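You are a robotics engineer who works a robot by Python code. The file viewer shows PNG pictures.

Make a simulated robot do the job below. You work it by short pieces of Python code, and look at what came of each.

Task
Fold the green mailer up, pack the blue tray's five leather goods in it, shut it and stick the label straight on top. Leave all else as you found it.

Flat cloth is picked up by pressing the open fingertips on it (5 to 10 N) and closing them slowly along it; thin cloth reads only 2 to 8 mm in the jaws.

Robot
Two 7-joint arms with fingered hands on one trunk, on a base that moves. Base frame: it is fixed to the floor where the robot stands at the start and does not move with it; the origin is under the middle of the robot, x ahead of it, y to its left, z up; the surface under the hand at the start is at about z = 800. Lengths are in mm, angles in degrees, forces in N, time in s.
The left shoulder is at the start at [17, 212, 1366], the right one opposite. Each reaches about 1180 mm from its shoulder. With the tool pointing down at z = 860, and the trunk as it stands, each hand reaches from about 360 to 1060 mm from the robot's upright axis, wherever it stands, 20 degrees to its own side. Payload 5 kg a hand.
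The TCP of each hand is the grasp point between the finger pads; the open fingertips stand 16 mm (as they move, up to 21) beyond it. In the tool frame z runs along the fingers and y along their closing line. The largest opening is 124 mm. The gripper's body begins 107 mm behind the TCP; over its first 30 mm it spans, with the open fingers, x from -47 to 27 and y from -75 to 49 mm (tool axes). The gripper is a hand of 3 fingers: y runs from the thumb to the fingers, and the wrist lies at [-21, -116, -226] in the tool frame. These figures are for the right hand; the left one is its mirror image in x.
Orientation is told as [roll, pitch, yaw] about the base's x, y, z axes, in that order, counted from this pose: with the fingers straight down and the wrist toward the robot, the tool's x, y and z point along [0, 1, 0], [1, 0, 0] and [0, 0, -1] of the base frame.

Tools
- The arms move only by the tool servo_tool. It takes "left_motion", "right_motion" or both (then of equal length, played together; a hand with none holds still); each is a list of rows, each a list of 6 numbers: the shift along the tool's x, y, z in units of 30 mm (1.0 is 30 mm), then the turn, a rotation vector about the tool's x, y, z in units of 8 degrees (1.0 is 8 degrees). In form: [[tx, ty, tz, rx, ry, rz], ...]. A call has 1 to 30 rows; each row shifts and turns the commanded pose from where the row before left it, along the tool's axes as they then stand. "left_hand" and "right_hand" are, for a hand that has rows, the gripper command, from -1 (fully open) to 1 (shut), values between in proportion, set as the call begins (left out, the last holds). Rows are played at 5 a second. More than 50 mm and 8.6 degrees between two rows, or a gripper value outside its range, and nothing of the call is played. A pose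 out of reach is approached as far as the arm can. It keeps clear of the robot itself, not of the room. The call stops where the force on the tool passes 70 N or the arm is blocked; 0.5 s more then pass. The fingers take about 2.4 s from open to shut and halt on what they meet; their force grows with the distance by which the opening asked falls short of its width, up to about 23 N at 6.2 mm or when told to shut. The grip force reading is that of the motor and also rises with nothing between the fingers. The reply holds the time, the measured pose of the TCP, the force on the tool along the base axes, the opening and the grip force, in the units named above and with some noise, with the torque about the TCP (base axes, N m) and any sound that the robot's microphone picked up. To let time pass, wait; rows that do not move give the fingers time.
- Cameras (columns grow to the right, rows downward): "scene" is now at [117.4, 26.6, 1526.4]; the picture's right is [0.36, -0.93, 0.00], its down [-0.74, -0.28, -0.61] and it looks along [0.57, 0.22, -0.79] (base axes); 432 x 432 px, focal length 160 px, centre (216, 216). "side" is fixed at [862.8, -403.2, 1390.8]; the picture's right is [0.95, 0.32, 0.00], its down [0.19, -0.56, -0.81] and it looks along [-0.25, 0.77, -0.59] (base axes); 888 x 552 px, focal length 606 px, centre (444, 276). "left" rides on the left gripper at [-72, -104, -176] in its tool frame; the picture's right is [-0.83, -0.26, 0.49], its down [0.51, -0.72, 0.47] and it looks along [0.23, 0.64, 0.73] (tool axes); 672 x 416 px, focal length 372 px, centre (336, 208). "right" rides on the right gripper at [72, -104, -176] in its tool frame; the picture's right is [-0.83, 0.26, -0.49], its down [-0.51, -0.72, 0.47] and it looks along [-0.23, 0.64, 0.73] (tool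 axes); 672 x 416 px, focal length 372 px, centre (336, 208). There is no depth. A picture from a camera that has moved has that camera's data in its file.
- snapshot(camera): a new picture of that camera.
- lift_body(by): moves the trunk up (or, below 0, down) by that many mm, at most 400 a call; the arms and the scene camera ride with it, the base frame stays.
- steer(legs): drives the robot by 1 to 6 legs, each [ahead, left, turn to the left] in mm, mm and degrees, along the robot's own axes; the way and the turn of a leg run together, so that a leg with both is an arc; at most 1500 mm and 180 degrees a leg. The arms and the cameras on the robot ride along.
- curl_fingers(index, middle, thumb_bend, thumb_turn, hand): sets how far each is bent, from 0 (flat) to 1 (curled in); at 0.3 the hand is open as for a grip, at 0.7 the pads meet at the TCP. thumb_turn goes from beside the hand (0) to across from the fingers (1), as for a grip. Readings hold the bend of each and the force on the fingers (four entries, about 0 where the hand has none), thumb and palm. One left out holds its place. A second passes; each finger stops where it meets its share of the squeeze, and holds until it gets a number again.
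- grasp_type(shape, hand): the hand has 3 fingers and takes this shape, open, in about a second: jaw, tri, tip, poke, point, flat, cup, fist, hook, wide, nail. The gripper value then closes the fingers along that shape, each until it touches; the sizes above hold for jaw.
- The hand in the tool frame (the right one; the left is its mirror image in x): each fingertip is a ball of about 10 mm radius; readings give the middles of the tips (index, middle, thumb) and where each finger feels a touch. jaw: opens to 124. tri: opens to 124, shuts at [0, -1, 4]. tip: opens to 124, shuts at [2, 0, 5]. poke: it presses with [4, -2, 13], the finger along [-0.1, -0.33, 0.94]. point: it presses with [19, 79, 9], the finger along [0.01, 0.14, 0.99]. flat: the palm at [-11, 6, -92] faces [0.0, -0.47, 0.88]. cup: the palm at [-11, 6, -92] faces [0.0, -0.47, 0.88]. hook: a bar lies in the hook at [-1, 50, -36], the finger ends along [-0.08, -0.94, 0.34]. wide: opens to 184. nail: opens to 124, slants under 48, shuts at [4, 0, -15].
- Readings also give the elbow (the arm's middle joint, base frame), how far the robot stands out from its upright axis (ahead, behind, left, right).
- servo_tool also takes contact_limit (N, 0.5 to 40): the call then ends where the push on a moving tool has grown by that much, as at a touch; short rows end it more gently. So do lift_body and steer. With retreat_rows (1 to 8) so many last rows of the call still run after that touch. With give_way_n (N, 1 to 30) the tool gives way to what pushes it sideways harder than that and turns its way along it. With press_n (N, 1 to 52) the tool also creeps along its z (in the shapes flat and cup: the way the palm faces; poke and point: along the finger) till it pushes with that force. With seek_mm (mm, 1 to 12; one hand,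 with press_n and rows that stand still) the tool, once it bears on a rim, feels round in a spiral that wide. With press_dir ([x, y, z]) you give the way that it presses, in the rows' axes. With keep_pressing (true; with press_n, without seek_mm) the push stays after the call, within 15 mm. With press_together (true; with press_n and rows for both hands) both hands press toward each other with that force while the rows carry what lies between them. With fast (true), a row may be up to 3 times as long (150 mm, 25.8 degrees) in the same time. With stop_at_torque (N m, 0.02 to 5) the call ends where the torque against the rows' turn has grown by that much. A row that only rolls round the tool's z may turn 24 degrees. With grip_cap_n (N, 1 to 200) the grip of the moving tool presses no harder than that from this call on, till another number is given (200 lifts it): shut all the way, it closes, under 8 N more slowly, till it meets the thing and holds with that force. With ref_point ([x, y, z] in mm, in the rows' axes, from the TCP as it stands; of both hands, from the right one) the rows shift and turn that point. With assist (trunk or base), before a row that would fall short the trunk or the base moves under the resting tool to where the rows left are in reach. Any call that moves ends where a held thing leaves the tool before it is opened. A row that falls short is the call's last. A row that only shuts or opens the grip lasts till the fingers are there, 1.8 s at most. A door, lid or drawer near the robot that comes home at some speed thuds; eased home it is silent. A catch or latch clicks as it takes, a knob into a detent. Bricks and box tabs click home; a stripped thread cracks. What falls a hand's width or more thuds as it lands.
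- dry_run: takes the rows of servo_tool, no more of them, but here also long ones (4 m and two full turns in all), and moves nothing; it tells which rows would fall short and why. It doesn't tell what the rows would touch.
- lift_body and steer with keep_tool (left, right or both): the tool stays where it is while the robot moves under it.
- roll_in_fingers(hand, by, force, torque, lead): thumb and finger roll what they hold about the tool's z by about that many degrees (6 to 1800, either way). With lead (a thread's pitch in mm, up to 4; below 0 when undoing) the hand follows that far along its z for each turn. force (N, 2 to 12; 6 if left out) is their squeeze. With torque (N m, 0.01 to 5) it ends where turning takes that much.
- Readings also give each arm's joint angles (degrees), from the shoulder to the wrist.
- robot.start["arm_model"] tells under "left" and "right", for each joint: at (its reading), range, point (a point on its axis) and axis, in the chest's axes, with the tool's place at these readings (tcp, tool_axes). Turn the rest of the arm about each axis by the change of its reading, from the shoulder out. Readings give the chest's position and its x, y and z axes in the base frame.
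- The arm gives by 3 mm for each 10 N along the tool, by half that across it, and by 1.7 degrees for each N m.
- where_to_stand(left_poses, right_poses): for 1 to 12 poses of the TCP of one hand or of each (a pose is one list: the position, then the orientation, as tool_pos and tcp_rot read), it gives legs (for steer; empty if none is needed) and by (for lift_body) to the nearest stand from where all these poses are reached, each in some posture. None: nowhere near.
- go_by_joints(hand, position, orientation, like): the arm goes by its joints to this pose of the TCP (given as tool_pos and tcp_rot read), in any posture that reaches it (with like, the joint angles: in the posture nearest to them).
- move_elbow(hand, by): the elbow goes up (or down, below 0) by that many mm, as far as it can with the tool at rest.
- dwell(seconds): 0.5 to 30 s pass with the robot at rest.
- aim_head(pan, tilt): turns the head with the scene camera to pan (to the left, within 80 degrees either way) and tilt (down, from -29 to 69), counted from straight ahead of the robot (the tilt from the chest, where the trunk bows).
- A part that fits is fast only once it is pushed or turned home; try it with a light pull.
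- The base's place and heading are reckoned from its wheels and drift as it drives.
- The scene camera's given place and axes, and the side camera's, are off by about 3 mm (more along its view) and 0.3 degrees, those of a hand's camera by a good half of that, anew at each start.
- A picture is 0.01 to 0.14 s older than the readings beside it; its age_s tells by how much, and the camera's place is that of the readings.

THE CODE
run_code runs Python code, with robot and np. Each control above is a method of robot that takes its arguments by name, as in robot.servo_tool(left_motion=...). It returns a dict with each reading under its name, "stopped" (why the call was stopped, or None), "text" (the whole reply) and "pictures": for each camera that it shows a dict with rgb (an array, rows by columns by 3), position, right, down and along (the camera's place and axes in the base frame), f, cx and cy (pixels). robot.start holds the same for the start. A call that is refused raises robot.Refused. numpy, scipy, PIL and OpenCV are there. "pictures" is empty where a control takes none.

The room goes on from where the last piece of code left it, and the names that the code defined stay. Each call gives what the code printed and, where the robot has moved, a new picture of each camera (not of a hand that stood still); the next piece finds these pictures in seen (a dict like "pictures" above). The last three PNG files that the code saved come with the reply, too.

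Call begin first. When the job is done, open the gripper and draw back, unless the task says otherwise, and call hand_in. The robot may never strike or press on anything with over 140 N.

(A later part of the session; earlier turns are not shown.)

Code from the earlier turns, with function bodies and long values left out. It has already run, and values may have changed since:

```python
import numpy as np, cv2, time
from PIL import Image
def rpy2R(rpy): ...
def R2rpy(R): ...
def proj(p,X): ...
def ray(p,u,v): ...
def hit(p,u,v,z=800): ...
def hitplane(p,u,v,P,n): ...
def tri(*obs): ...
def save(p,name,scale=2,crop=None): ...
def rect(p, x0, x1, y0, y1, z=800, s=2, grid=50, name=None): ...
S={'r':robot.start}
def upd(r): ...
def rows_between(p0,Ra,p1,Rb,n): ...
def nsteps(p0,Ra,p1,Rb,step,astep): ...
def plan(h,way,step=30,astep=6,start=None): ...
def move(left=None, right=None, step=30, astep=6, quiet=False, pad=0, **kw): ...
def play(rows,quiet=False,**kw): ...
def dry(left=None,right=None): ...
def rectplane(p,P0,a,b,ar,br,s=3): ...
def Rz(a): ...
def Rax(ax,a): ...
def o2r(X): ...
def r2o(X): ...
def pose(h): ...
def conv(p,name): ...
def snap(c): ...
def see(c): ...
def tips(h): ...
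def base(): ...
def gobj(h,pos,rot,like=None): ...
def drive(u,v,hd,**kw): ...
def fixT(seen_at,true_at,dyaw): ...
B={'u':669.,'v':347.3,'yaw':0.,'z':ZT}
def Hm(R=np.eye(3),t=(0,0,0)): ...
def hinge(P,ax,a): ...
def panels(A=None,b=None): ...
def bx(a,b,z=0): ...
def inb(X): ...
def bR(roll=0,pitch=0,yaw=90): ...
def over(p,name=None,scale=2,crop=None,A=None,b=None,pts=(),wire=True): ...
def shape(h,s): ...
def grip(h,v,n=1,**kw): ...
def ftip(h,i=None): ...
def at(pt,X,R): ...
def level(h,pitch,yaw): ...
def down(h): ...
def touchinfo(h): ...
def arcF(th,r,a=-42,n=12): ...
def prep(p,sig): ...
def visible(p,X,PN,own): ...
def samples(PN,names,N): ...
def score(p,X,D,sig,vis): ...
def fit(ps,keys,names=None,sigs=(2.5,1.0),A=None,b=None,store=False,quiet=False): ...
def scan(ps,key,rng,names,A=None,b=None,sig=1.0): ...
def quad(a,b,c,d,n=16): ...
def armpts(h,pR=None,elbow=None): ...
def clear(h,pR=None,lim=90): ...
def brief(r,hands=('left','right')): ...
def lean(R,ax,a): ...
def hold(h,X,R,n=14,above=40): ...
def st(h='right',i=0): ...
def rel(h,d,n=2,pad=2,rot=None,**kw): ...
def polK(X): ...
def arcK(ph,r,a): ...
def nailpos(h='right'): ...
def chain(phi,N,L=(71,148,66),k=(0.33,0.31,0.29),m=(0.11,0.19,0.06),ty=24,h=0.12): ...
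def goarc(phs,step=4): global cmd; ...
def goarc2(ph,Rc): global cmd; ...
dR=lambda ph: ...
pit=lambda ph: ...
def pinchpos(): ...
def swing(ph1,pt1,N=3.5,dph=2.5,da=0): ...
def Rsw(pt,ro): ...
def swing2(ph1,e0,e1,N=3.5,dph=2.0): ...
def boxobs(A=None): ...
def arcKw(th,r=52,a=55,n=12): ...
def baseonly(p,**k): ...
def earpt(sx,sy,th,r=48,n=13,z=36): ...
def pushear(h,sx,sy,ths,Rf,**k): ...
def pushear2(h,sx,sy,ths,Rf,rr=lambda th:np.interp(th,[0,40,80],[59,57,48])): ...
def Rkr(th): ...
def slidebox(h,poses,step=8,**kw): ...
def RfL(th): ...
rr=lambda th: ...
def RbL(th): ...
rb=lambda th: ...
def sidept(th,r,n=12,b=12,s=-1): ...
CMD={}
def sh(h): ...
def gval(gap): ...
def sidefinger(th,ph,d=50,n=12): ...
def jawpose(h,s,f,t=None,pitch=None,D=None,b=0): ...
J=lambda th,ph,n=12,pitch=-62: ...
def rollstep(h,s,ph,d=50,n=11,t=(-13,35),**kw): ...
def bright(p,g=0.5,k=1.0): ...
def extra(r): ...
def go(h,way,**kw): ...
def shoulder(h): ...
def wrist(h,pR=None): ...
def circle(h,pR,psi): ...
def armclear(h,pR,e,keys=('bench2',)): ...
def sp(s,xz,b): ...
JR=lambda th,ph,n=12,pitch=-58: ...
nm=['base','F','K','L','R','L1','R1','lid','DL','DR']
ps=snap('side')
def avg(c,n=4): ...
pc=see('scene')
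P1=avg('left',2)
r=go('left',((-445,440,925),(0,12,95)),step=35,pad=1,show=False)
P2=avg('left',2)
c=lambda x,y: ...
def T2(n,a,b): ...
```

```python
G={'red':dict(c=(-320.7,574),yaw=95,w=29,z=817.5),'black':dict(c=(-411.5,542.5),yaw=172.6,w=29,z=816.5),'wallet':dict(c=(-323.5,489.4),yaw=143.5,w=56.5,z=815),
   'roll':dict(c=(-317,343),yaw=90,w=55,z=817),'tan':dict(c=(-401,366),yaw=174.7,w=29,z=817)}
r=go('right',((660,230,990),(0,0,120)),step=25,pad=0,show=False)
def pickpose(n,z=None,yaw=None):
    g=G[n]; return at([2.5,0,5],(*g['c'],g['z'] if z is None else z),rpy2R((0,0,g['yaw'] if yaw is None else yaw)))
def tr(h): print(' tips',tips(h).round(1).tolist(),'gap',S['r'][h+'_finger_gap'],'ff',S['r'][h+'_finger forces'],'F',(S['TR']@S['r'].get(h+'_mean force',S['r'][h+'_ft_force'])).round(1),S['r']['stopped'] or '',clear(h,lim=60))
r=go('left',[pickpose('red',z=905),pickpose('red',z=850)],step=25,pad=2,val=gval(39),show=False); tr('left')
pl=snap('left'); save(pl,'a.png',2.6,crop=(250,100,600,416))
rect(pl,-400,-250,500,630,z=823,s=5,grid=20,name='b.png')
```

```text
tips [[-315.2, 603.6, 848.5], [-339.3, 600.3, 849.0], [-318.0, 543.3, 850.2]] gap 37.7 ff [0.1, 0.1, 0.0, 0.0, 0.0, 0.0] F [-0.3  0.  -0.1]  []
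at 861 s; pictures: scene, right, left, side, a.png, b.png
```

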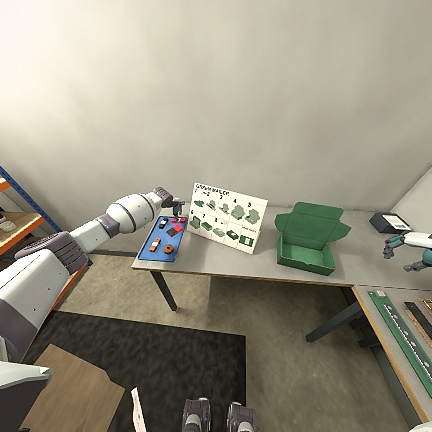

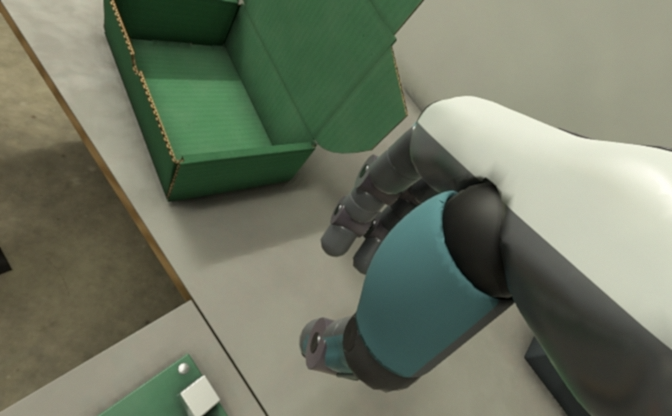

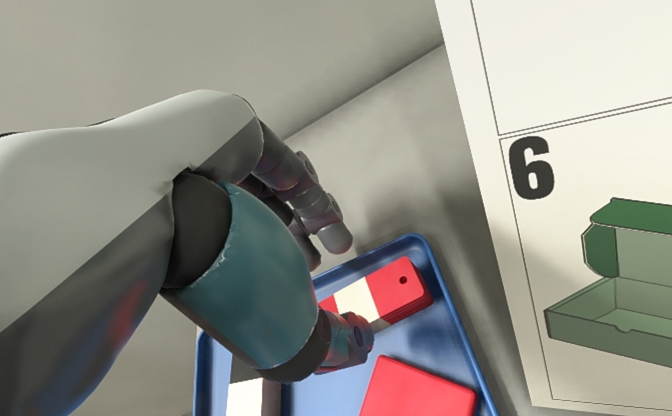

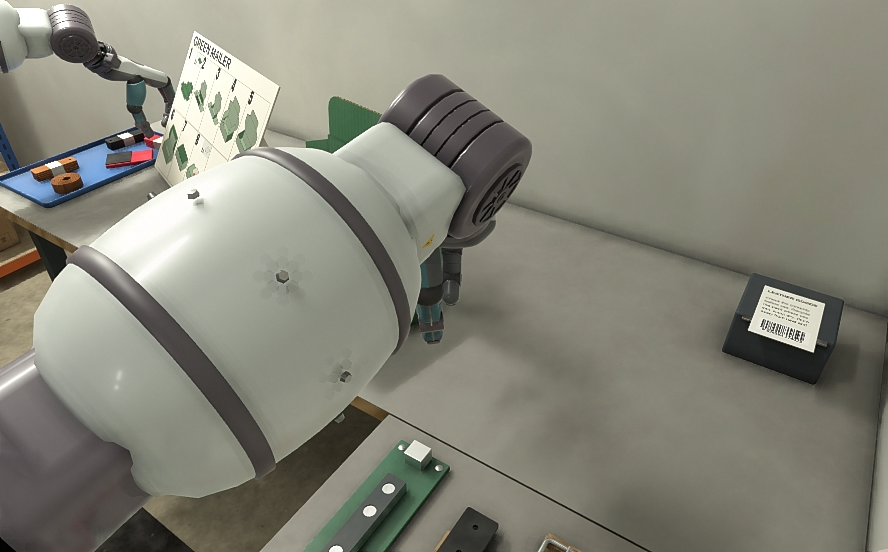

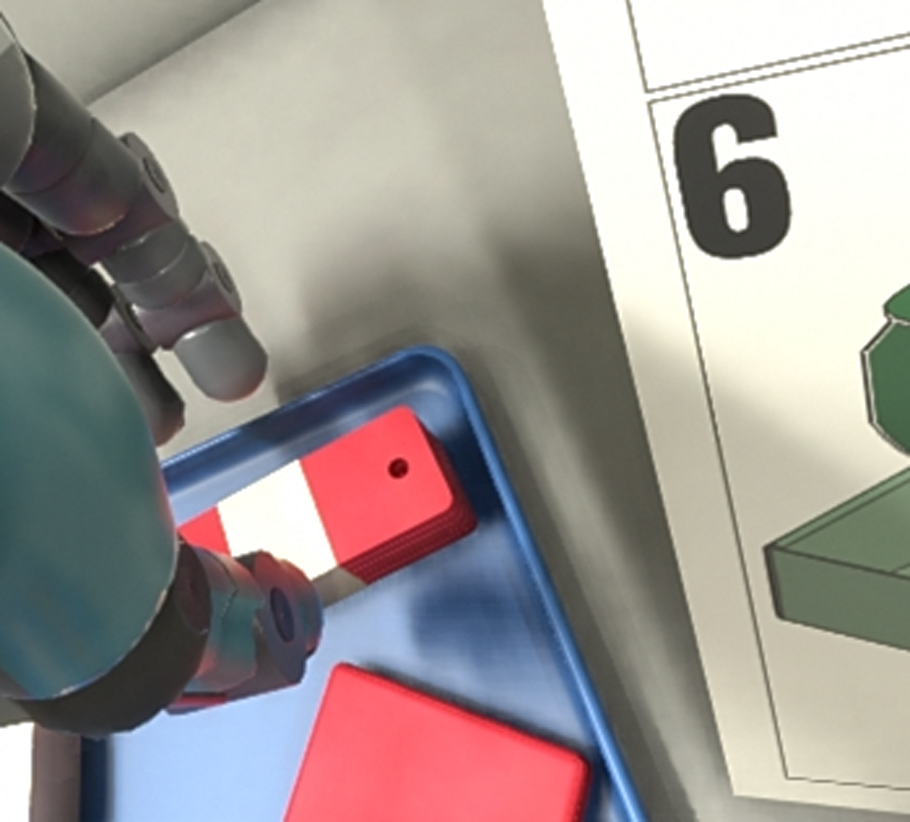

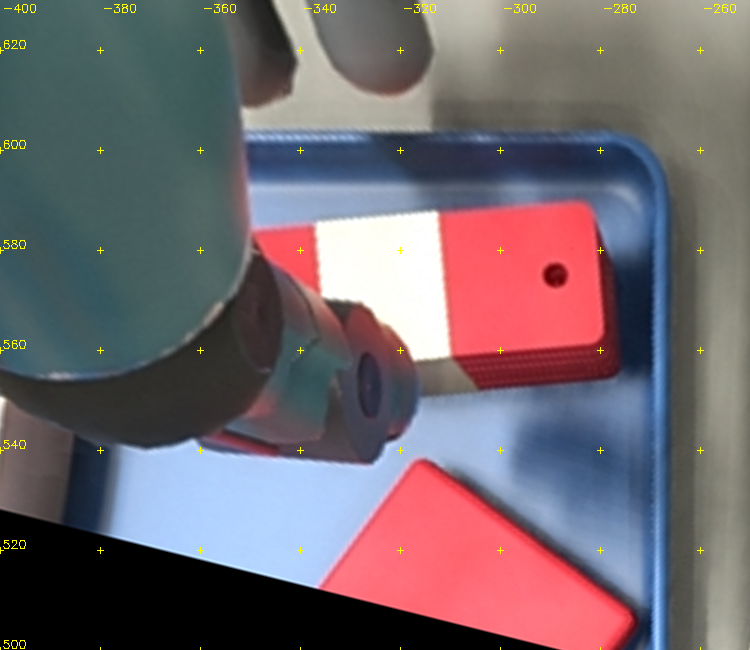

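```python
G['red'].update(c=(-323.5-11*0.996,572.5-11*0.087),z=818.5)
r=go('left',pickpose('red',z=838),step=6,pad=2,show=False); tr('left')
r=go('left',pickpose('red'),step=4,pad=2,show=False,contact_limit=3); tr('left')
r=grip('left',1,6,grip_cap_n=16,quiet=True); tr('left'); touchinfo('left')
p,R=pose('left'); r=go('left',[(p+[0,-2,25],R),(p+[0,-20,85],R)],step=10,pad=1,show=False,fresh=True); tr('left')
pl=snap('left'); save(pl,'a.png',2.6,crop=(250,100,600,416))
```

```text
tips [[-325.9, 602.8, 838.2], [-350.0, 599.7, 838.6], [-329.4, 542.5, 839.9]] gap 37.7 ff [0.0, 0.0, 0.0, 0.0, 0.0, 0.1] F [ 0.  -0.1 -0.2]  []
 tips [[-324.8, 601.9, 824.3], [-348.9, 598.6, 824.8], [-327.7, 541.6, 825.7]] gap 38.1 ff [0.1, 0.0, 0.0, 0.1, 0.5, 0.0] F [-0.3  0.4  0. ] stopped in row 5 (left hand): the force on the tool changed by as much as was asked; the commanded pose now lies on the row's line, as far along as the tool got []
 tips [[-325.8, 593.2, 825.3], [-349.2, 590.7, 824.9], [-328.2, 548.6, 825.3]] gap 22.4 ff [9.5, 5.3, 0.1, 0.0, 14.7, 0.0] F [ 0.  -0.1  0.1]  []
  tips [[-325.8, 593.2, 825.3], [-349.2, 590.7, 824.9], [-328.2, 548.6, 825.3]] touch [([-324.2, 584.8, 825.0], [-0.8, -8.5, 0.2]), ([-348.6, 583.8, 824.1], [0.1, -6.9, 0.8]), ([-330.1, 556.8, 823.3], [1.2, 8.3, 2.0])]
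 tips [[-325.2, 573.4, 910.6], [-348.6, 570.9, 910.3], [-327.6, 528.8, 910.7]] gap 22.3 ff [9.4, 5.3, 0.0, 0.0, 14.0, 0.1] F [ 0.5 -0.2 -1.1]  []
at 868 s; pictures: scene, left, side, a.png
```

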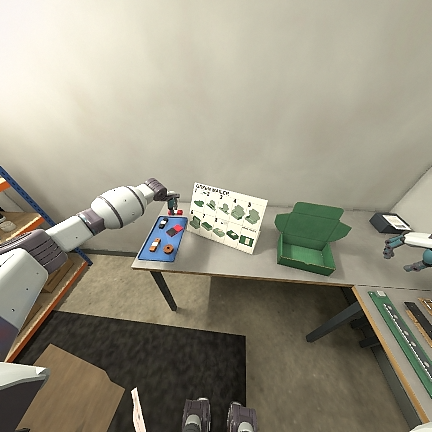

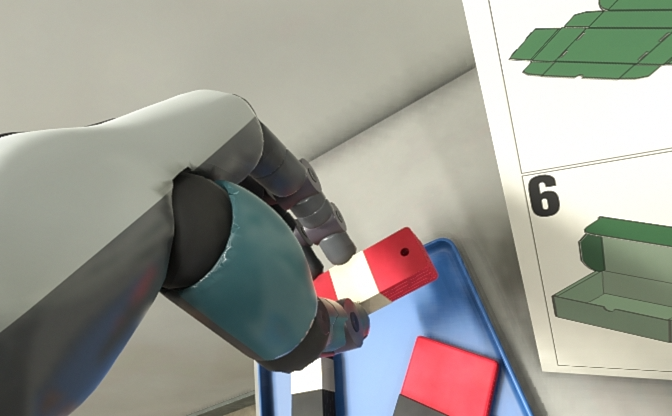

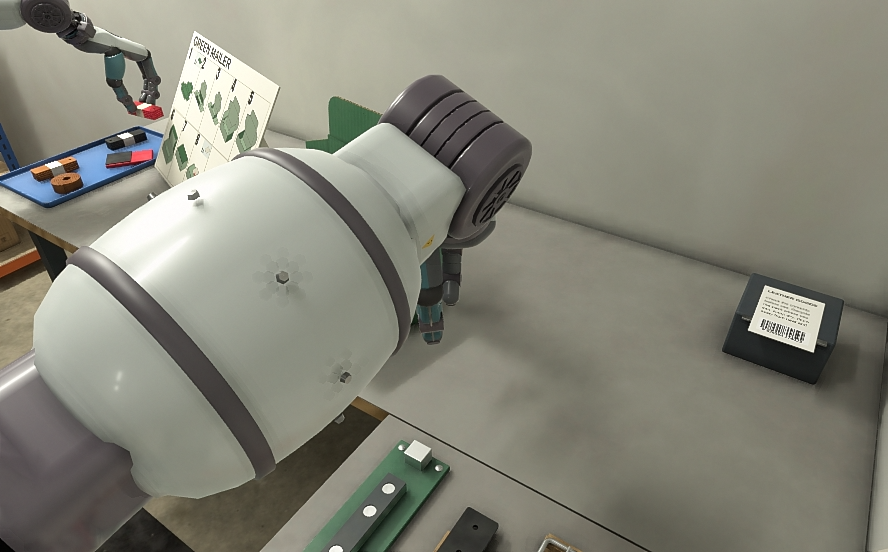

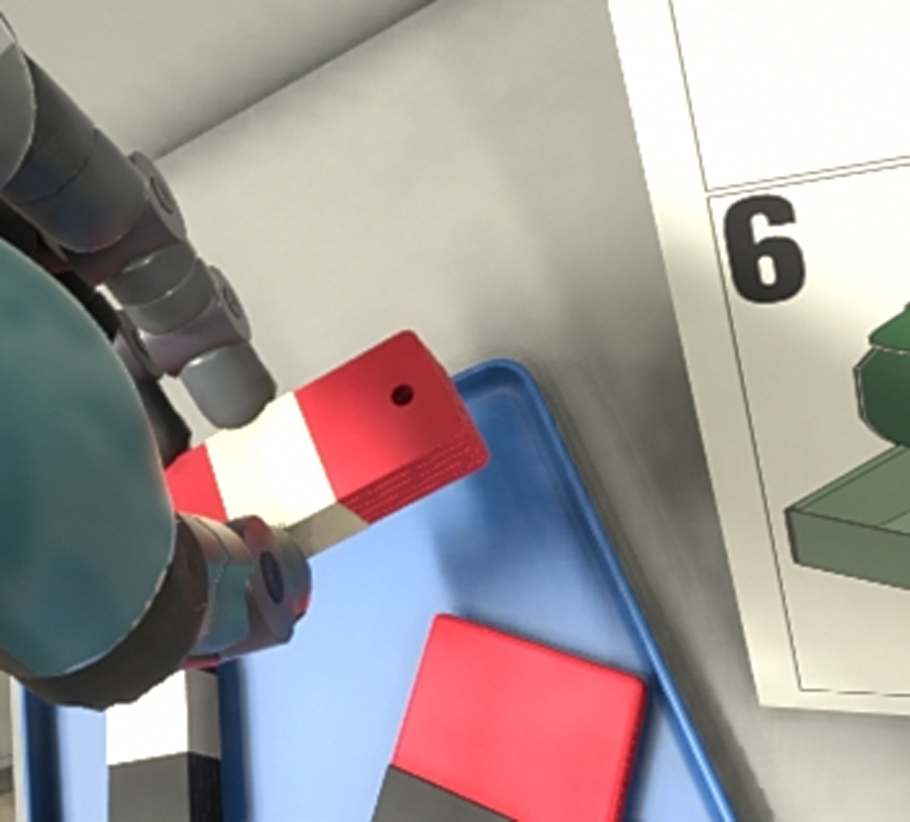

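```python
p,R=pose('left'); p0=p+[-19,17,-85]
r=go('left',[(p0+[0,0,25],R),(p0+[0,0,8],R)],step=12,pad=0,show=False,fresh=True)
r=go('left',(p0+[0,0,-2],R),step=3,pad=1,show=False,contact_limit=2.5); tr('left')
r=grip('left',gval(37),4,quiet=True); tr('left')
pl=snap('left'); rect(pl,-420,-270,500,630,z=825,s=5,grid=20,name='b.png')
```

```text
tips [[-344.6, 592.9, 825.6], [-368.0, 590.4, 825.3], [-346.9, 548.3, 825.8]] gap 22.3 ff [9.2, 5.4, 0.0, 0.0, 14.5, 0.0] F [-1.  -0.4  0.7] stopped in row 5 (left hand): the force on the tool changed by as much as was asked; the commanded pose now lies on the row's line, as far along as the tool got []
 tips [[-345.5, 600.2, 824.5], [-368.4, 599.0, 824.7], [-347.0, 541.4, 826.2]] gap 35.9 ff [0.0, 0.1, 0.0, 0.0, 0.0, 0.0] F [-0.1  0.1  0.3]  []
at 873 s; pictures: scene, left, side, b.png
```

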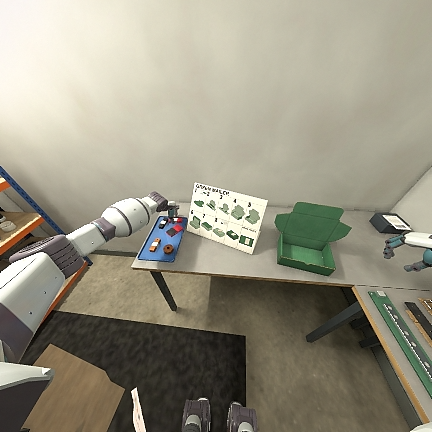

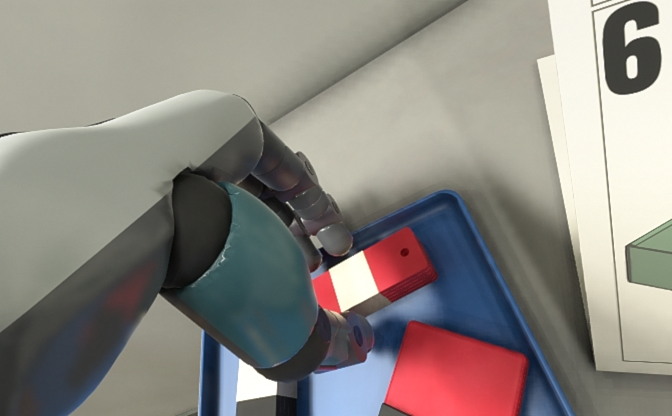

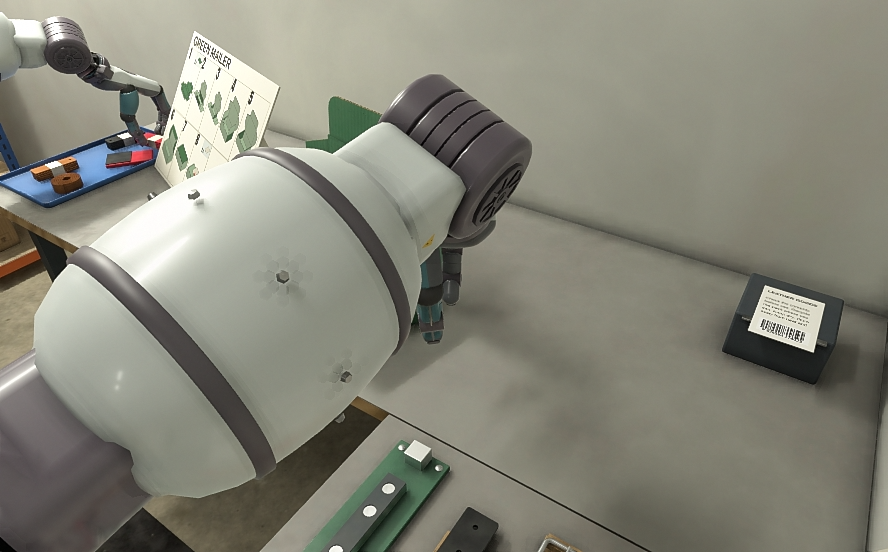

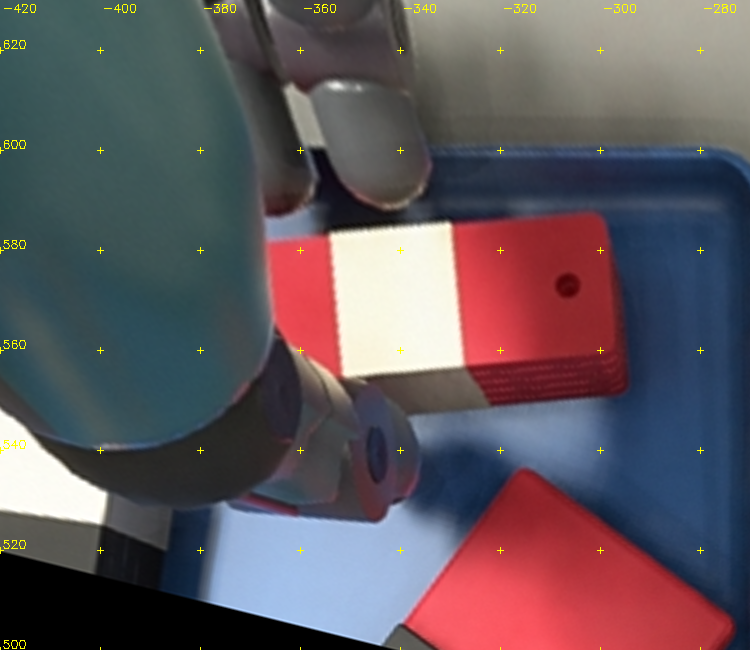

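```python
G['red'].update(c=(-345.5,569.0),z=818.5,yaw=94)
r=go('left',pickpose('red',z=826),step=3,pad=1,show=False)
r=go('left',pickpose('red'),step=2,pad=2,show=False,contact_limit=3); tr('left')
zt=tips('left')[:,2].mean()
if zt<822.5:
    r=grip('left',1,6,grip_cap_n=16,quiet=True); tr('left'); touchinfo('left')
    HELD=dict(dz=pose('left')[0][2]-803.5)
    p,R=pose('left'); r=go('left',[(p+[0,-2,25],R),(p+[-10,-30,100],R)],step=12,pad=0,show=False,fresh=True); tr('left')
    way=[((-300,330,935),(0,0,88)),((-50,255,935),(0,0,80)),((200,255,935),(0,0,78))]
    dry(left=way+[(bx(40,0,120),bR(0,0,90)),(bx(45,0,20),bR(0,0,90))])
```

```text
tips [[-337.2, 598.4, 820.3], [-359.8, 597.7, 820.5], [-340.2, 540.3, 821.9]] gap 35.7 ff [1.5, 0.7, 0.0, 0.0, 0.1, 0.1] F [-0.1 -1.3  1.9]  []
 tips [[-335.3, 594.5, 818.4], [-359.0, 591.4, 819.8], [-340.6, 549.4, 821.6]] gap 23.7 ff [9.7, 5.9, 0.0, 0.0, 15.7, 0.0] F [ 0.1 -0.2  0.3]  []
  tips [[-335.3, 594.5, 818.4], [-359.0, 591.4, 819.8], [-340.6, 549.4, 821.6]] touch [([-334.3, 587.1, 819.3], [-0.5, -7.4, -0.9]), ([-358.0, 584.7, 819.4], [-0.5, -6.8, 0.5]), ([-341.8, 557.8, 820.8], [0.6, 8.5, 0.8])]
 tips [[-344.4, 561.4, 918.4], [-368.1, 558.3, 919.9], [-349.6, 516.4, 921.6]] gap 23.7 ff [9.7, 5.9, 0.1, 0.1, 15.8, 0.1] F [ 0.4  0.7 -0.6]  []
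every row is in reach
left fingertips at the last pose, as now bent (base frame): [[558.0, 223.0, 819.0], [535.0, 234.0, 819.0], [529.0, 189.0, 821.0]]
at 880 s; pictures: scene, left, side
```

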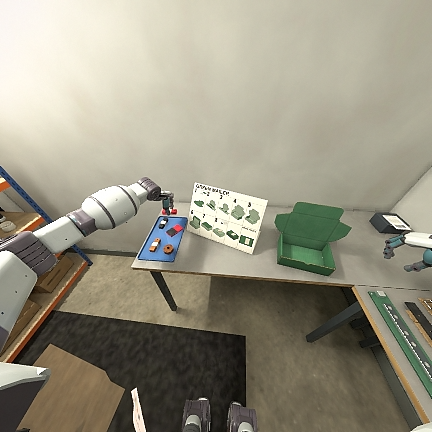

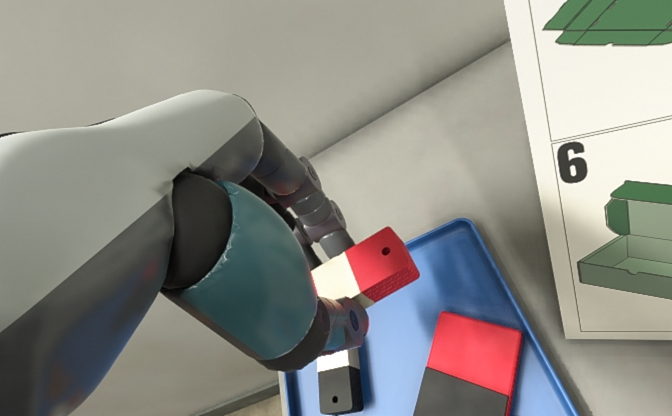

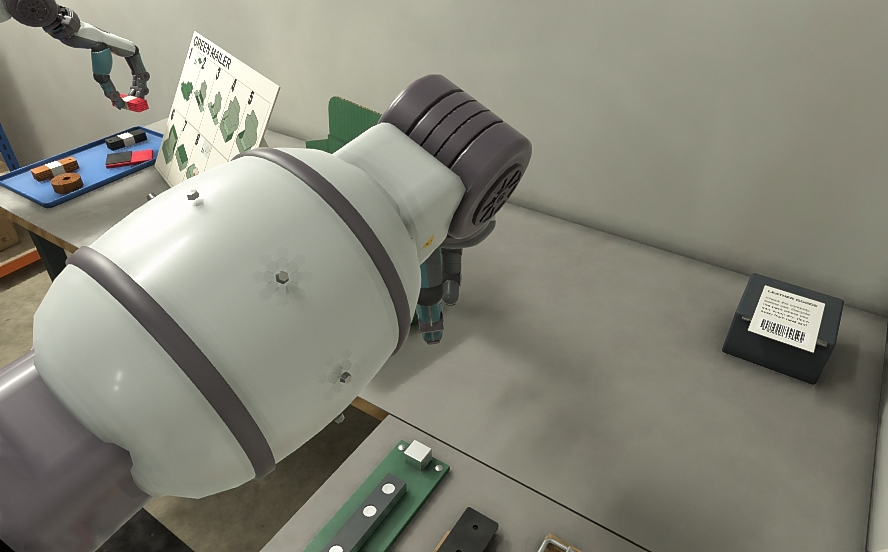

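```python
def carry(way,step=35):
    for w in way:
        r=go('left',w,step=step,pad=0,show=False,fresh=True); c_=clear('left',lim=70)
        print(pose('left')[0].round(),o2r(r['left_elbow']).round(),c_,r['stopped'] or '')
        if r['stopped'] or any('card' in x for x in clear('left',lim=30)): return False
    return True
ok=carry(way+[(bx(40,-25,125),bR(0,0,90))])
pl=snap('left'); pr=snap('right')
A,b1=fit([pl],['u','v','yaw'],nm,sigs=(3,0.8)); A,b2=fit([pr],['u','v','yaw'],nm,sigs=(3,0.8)); over(pl,'a.png',1.5,b=b1)
```

```text
[-302.  330.  934.] [-627. -108. 1214.] [] 
[-48. 256. 937.] [-508.    3. 1123.] [] 
[199. 254. 933.] [-278.   91. 1075.] [] 
[433. 321. 930.] [ -49.  121. 1166.] ['knuck-box:56'] 
fit ['left'] {'u': 397.6, 'v': 352.0, 'yaw': -12.1} 274
fit ['right'] {'u': 397.2, 'v': 352.2, 'yaw': -12.0} 445
at 889 s; pictures: scene, left, side, a.png
```

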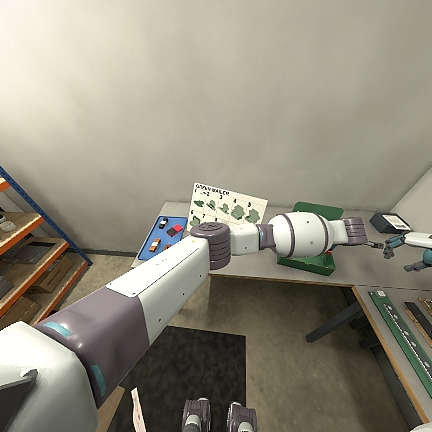

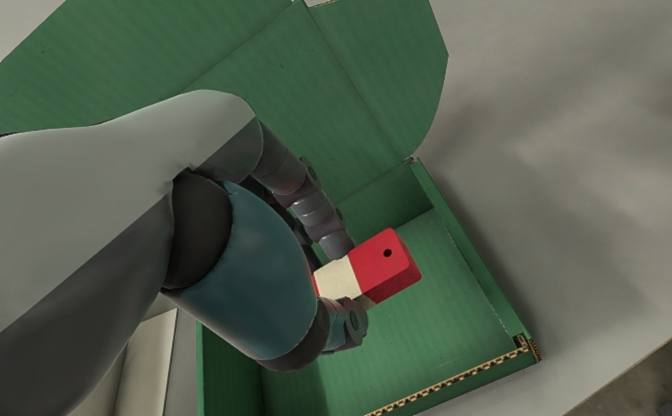

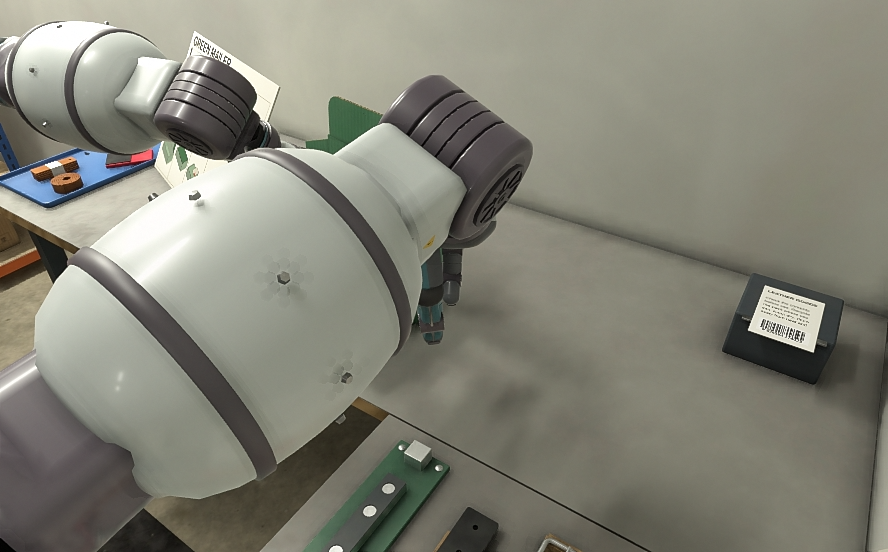

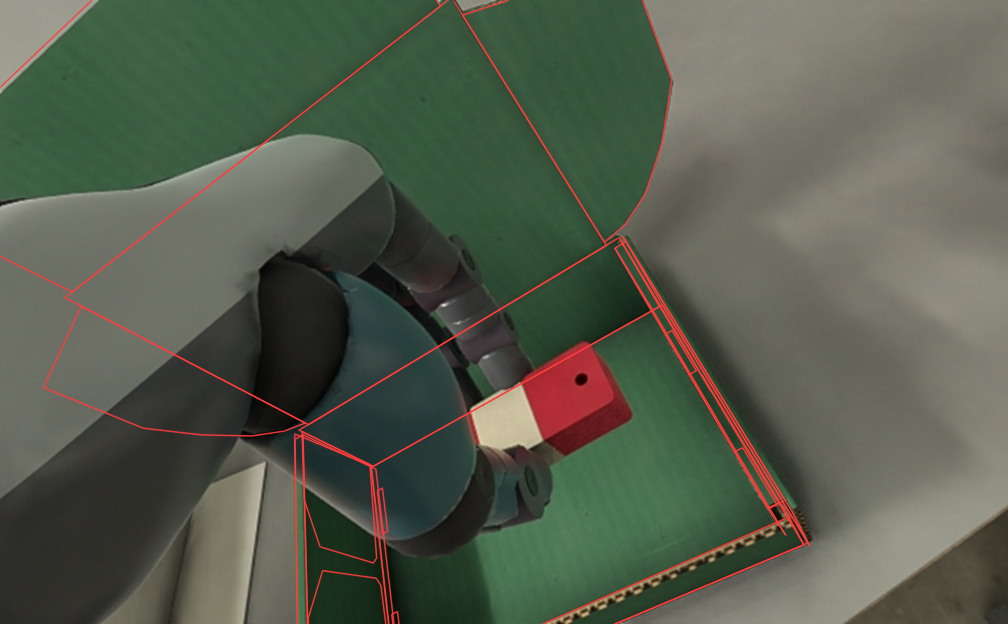

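```python
B.update(u=397.4,v=352.1,yaw=-12.0); boxobs()
r=go('left',(bx(43,-6,88),bR(0,0,90)),step=12,pad=1,fresh=True,contact_limit=3)
pr=snap('right'); print(inb(pose('left')[0]))
def secview(p,a,b0=-130,b1=130,z0=-10,z1=260,s=3.5,name='a.png'):
    bs=np.arange(b0,b1,1/s); zs=np.arange(z1,z0,-1/s); Bb,Z=np.meshgrid(bs,zs)
    P=np.stack([np.full_like(Bb,a),Bb,Z],-1)@Rz(B['yaw']).T+[B['u'],B['v'],B['z']]
    uv=proj(p,P).astype(np.float32)-0.5; im=cv2.remap(np.asarray(p['rgb']),uv[...,0],uv[...,1],cv2.INTER_CUBIC)
    for x in range(int(np.ceil(b0/20))*20,b1,20):
        cv2.putText(im,str(x),(int((x-b0)*s),12),0,0.4,(255,255,0),1)
        for y in range(int(np.ceil(z0/20))*20,z1,20): cv2.drawMarker(im,(int((x-b0)*s),int((z1-y)*s)),(255,255,0),cv2.MARKER_CROSS,5,1)
    for y in range(int(np.ceil(z0/20))*20,z1,20): cv2.putText(im,str(y),(2,int((z1-y)*s)),0,0.4,(255,255,0),1)
    Image.fromarray(im).save(name)
secview(pr,48); save(pr,'b.png',1.5)
```

```text
l tips [[51.0, 15.7, 86.3], [26.9, 15.9, 86.3], [42.4, -27.3, 87.8]] Fbox [-0.5, -0.4, -0.8] ff [9.3, 6.1, 0.1, 0.1, 15.2, 0.0] gap 23.6 
[42.21324883 -4.77046168 90.5       ]
at 892 s; pictures: scene, left, side, a.png, b.png
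```

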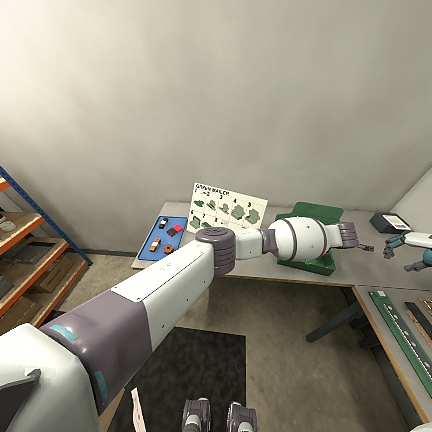

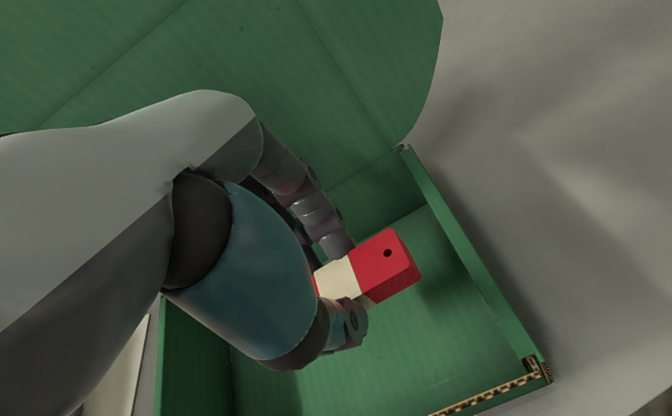

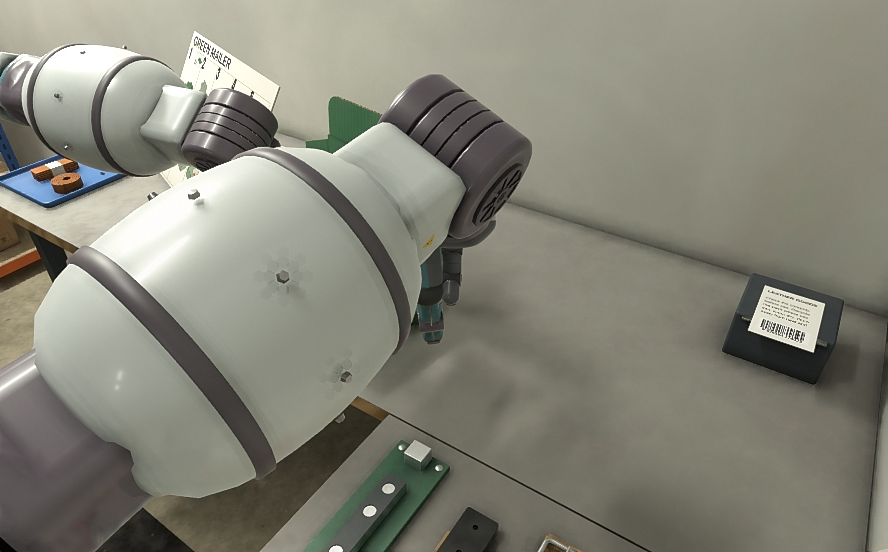

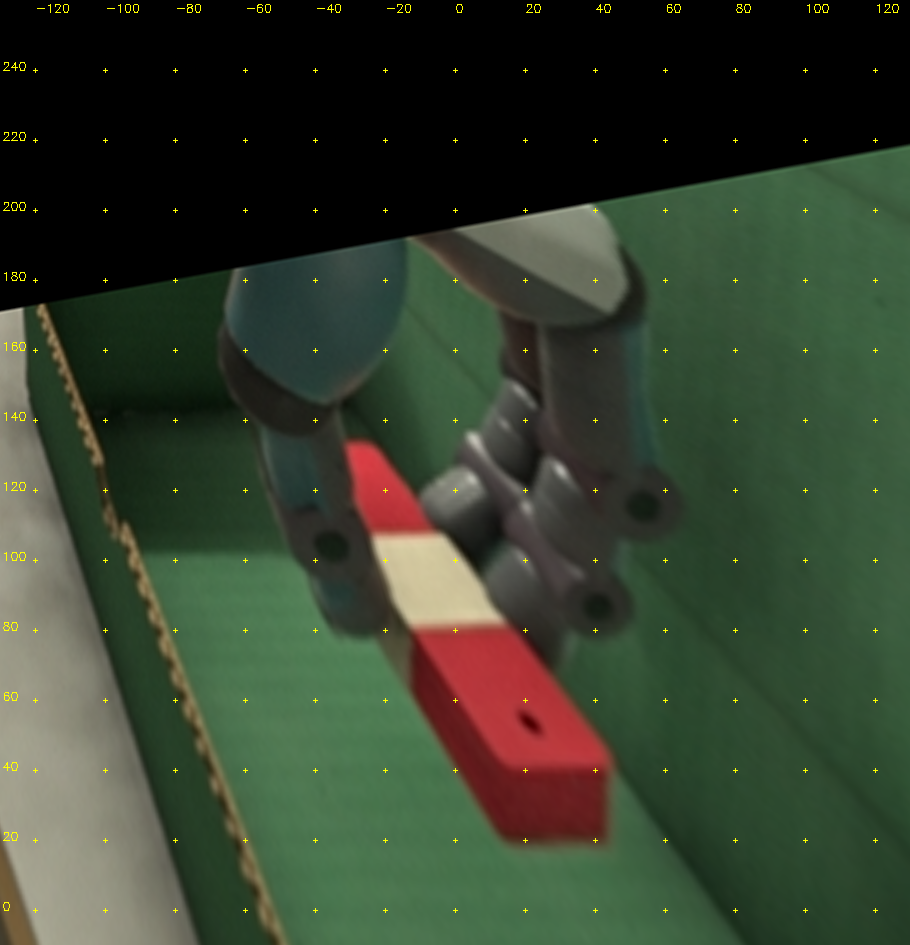

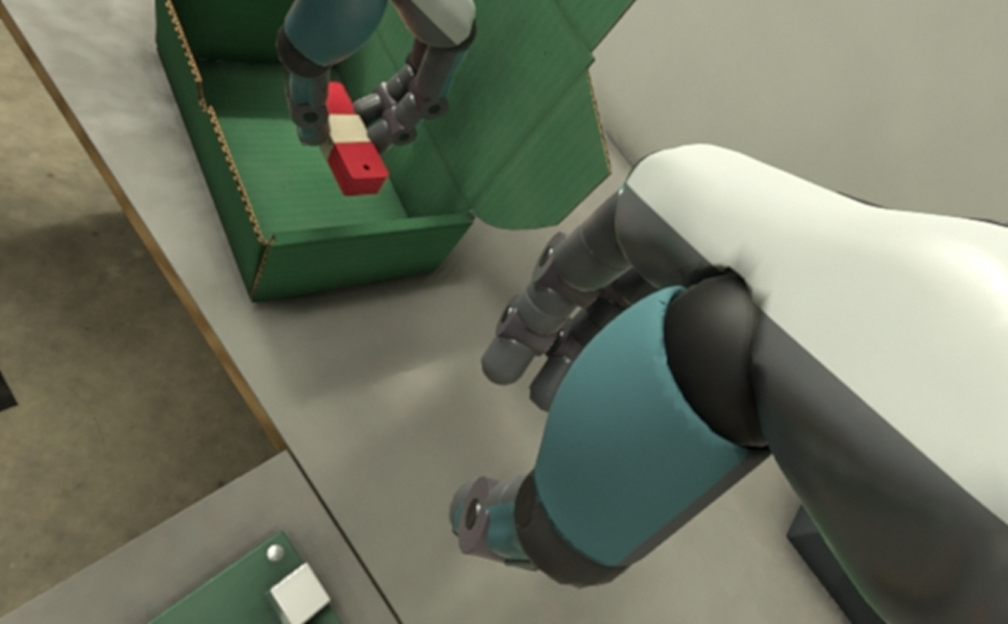

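```python
def place(a,b,ztcp,gap,yaw=90):
    R=bR(0,0,yaw)
    r=go('left',(bx(a,b,ztcp+14),R),step=12,pad=1,fresh=True,contact_limit=3)
    if r['stopped']: return False
    r=go('left',(bx(a,b,ztcp-5),R),step=2.5,pad=1,fresh=True,contact_limit=2); print('tcp',inb(pose('left')[0]).round(1))
    if inb(pose('left')[0])[2]>ztcp+5: print('high contact'); return False
    r=grip('left',gval(gap),4,quiet=True); sh('left')
    p,R=pose('left'); r=go('left',[(p+[0,0,25],R),(bx(a,-12,118),R)],step=12,pad=0,fresh=True,contact_limit=4)
    return True
print(HELD)
ok=place(43,0,HELD['dz'],37)
pl=snap('left'); pr=snap('right'); over(pr,'a.png',3,crop=(80,0,420,230))
```

```text
{'dz': np.float64(20.59999999999991)}
l tips [[51.2, 20.0, 29.7], [27.1, 20.3, 29.9], [42.4, -22.9, 31.5]] Fbox [-0.1, 0.3, 0.5] ff [9.3, 5.9, 0.0, 0.0, 15.3, 0.0] gap 23.6 
l tips [[51.3, 21.5, 18.1], [26.9, 21.3, 17.8], [42.5, -21.4, 17.9]] Fbox [-0.1, -0.2, 0.4] ff [9.6, 6.2, 0.0, 0.0, 15.9, 0.0] gap 23.7 stopped in row 7 (left hand): the force on the tool changed by as much as was asked; the commanded pose now lies on the row's line, as far along as the tool got
tcp [42.2  0.6 22. ]
l tips [[50.1, 28.8, 15.7], [27.6, 29.9, 15.4], [42.2, -28.8, 16.8]] Fbox [-0.0, 0.2, 0.2] ff [0.0, 0.0, 0.1, 0.0, 0.1, 0.0] gap 38.2 
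l tips [[51.9, 15.9, 112.8], [29.4, 17.0, 112.5], [44.2, -41.7, 113.9]] Fbox [-1.1, -0.3, 0.2] ff [0.0, 0.1, 0.0, 0.0, 0.0, 0.0] gap 38.2
at 903 s; pictures: scene, left, side, a.png
```

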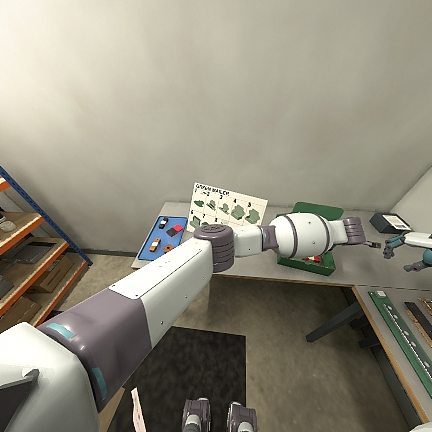

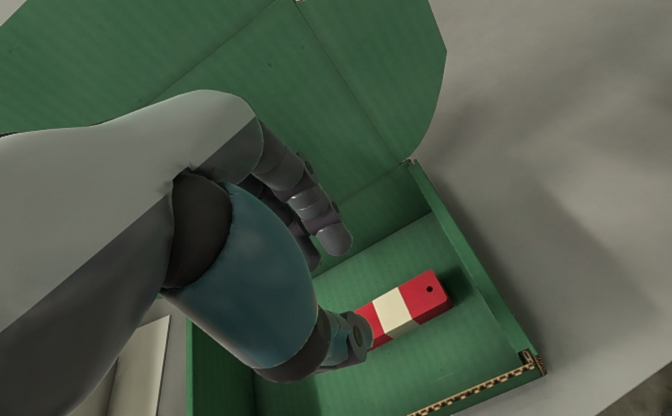

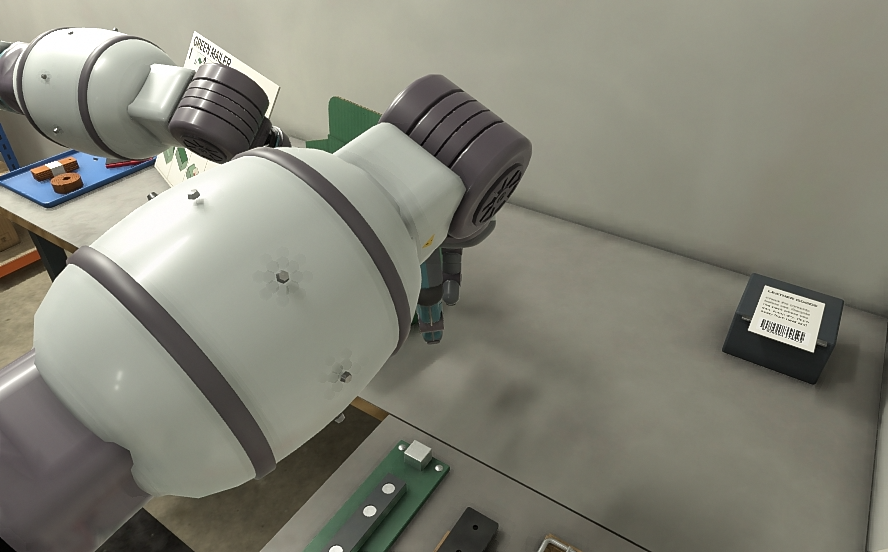

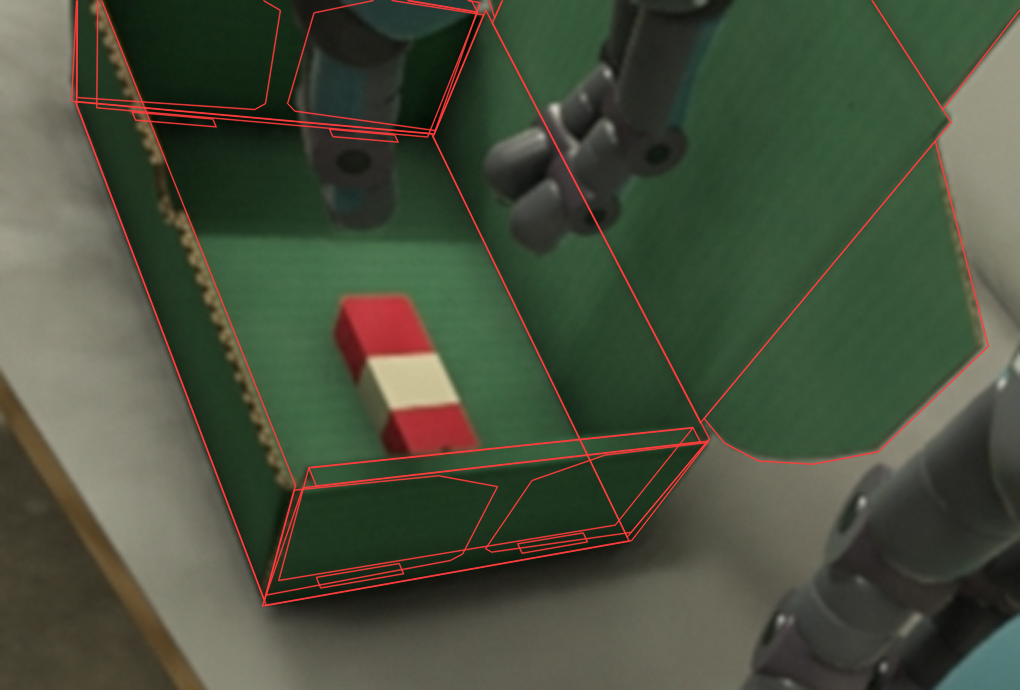

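```python
rect(pl,330,520,270,420,z=803+21,s=4,grid=20,name='a.png')
print('red at',[inb(hit(pl,x,y,824)).round(1) for x,y in((430,289),(389,305))])
ok=carry([((200,255,935),(0,0,78)),((-50,255,935),(0,0,80)),((-330,300,935),(0,0,70))])
if ok:
    r=drive(-40,-215,90,keep_tool='right'); CMD.clear()
    pr=snap('right'); A,b2=fit([pr],['u','v','yaw'],nm,sigs=(4,2,0.8))
    G['black']['yaw']=-7.4
    dry(left=[pickpose('black',z=900),pickpose('black')])
```

```text
red at [array([79.3,  1.9, 21. ]), array([44.4,  5.7, 21. ])]
[201. 256. 936.] [-285.  130. 1132.] [] 
[-49. 255. 935.] [-519.   32. 1183.] [] 
[-334.  301.  934.] [-656. -135. 1291.] [] 
t=912.3 stopped=None
  left: pos=[-380.8, 389.8, 934.9] rot=[-0.1, 0.0, 70.0] F=[-0.4, -0.4, -0.1] gap=38.2 ff=[0.0, 0.0, 0.0, 0.0, 0.0, 0.1] J=[73, 74, -85, 114, 53, -41, 35] elb=[-704, -46, 1291]
  right: pos=[663.0, 228.1, 991.8] rot=[-0.2, -0.1, 120.1] F=[0.5, -0.0, 0.4] gap=40.1 ff=[0.0, 0.0, 0.0, 0.0, 0.0, 0.0] J=[-13, 58, 39, 94, 87, -77, -47] elb=[584, -272, 1138]
base (array([ -38.65647731, -216.80935357]), np.float64(89.9))
fit ['right'] {'u': 400.7, 'v': 349.5, 'yaw': -12.0} 494
every row is in reach
left fingertips at the last pose, as now bent (base frame): [[-202.0, 619.0, 816.0], [-191.0, 640.0, 816.0], [-251.0, 650.0, 817.0]]
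at 912 s; pictures: scene, left, side, a.png
```

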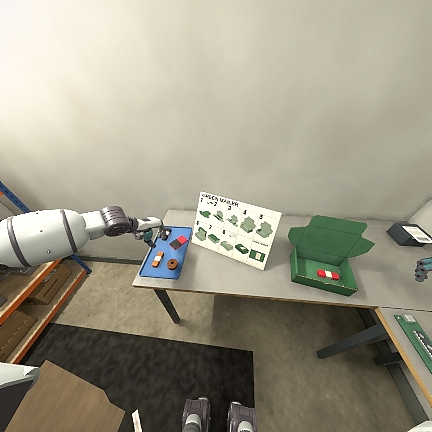

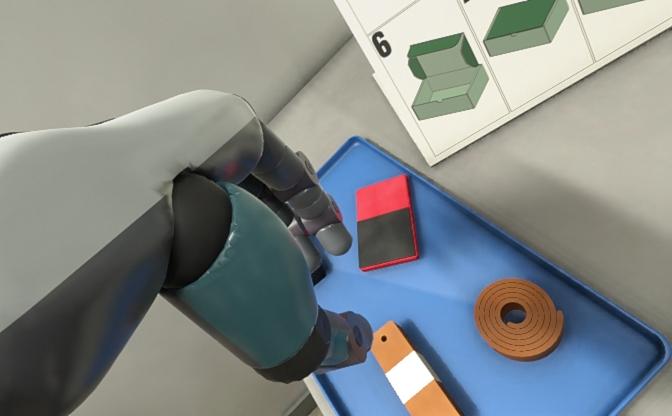

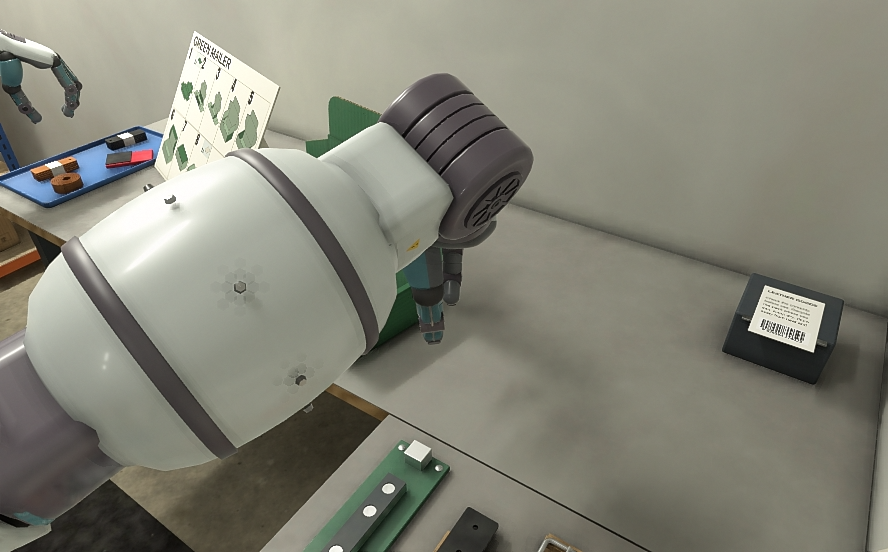

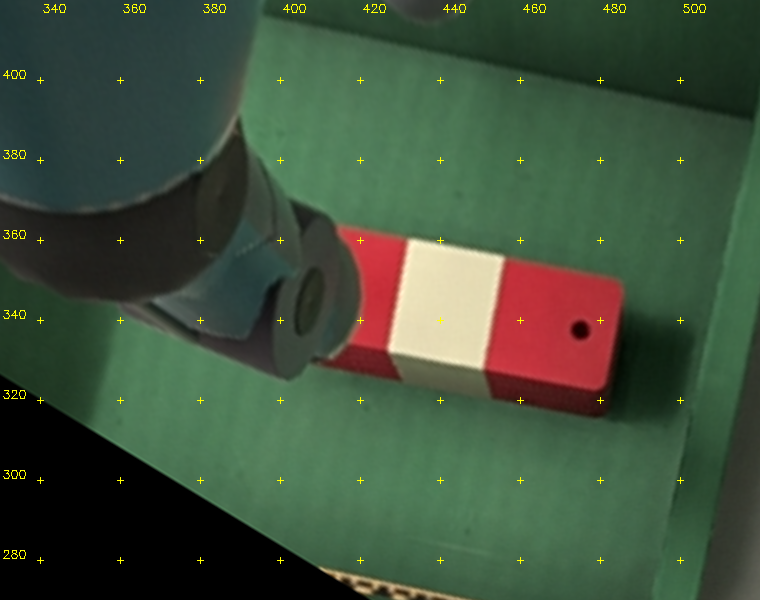

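```python
fixT((400.7,349.5),(397.4,352.1),0)
r=go('left',[pickpose('black',z=905),pickpose('black',z=852)],step=25,pad=2,val=gval(40),show=False); tr('left')
pl=snap('left'); rect(pl,-480,-340,460,620,z=825,s=5,grid=20,name='b.png')
```

```text
tips [[-382.1, 529.9, 853.6], [-379.2, 552.2, 853.1], [-440.2, 545.4, 853.6]] gap 40.0 ff [0.0, 0.0, 0.1, 0.1, 0.0, 0.0] F [ 0.   0.3 -0.2]  []
at 917 s; pictures: scene, left, side, b.png
```

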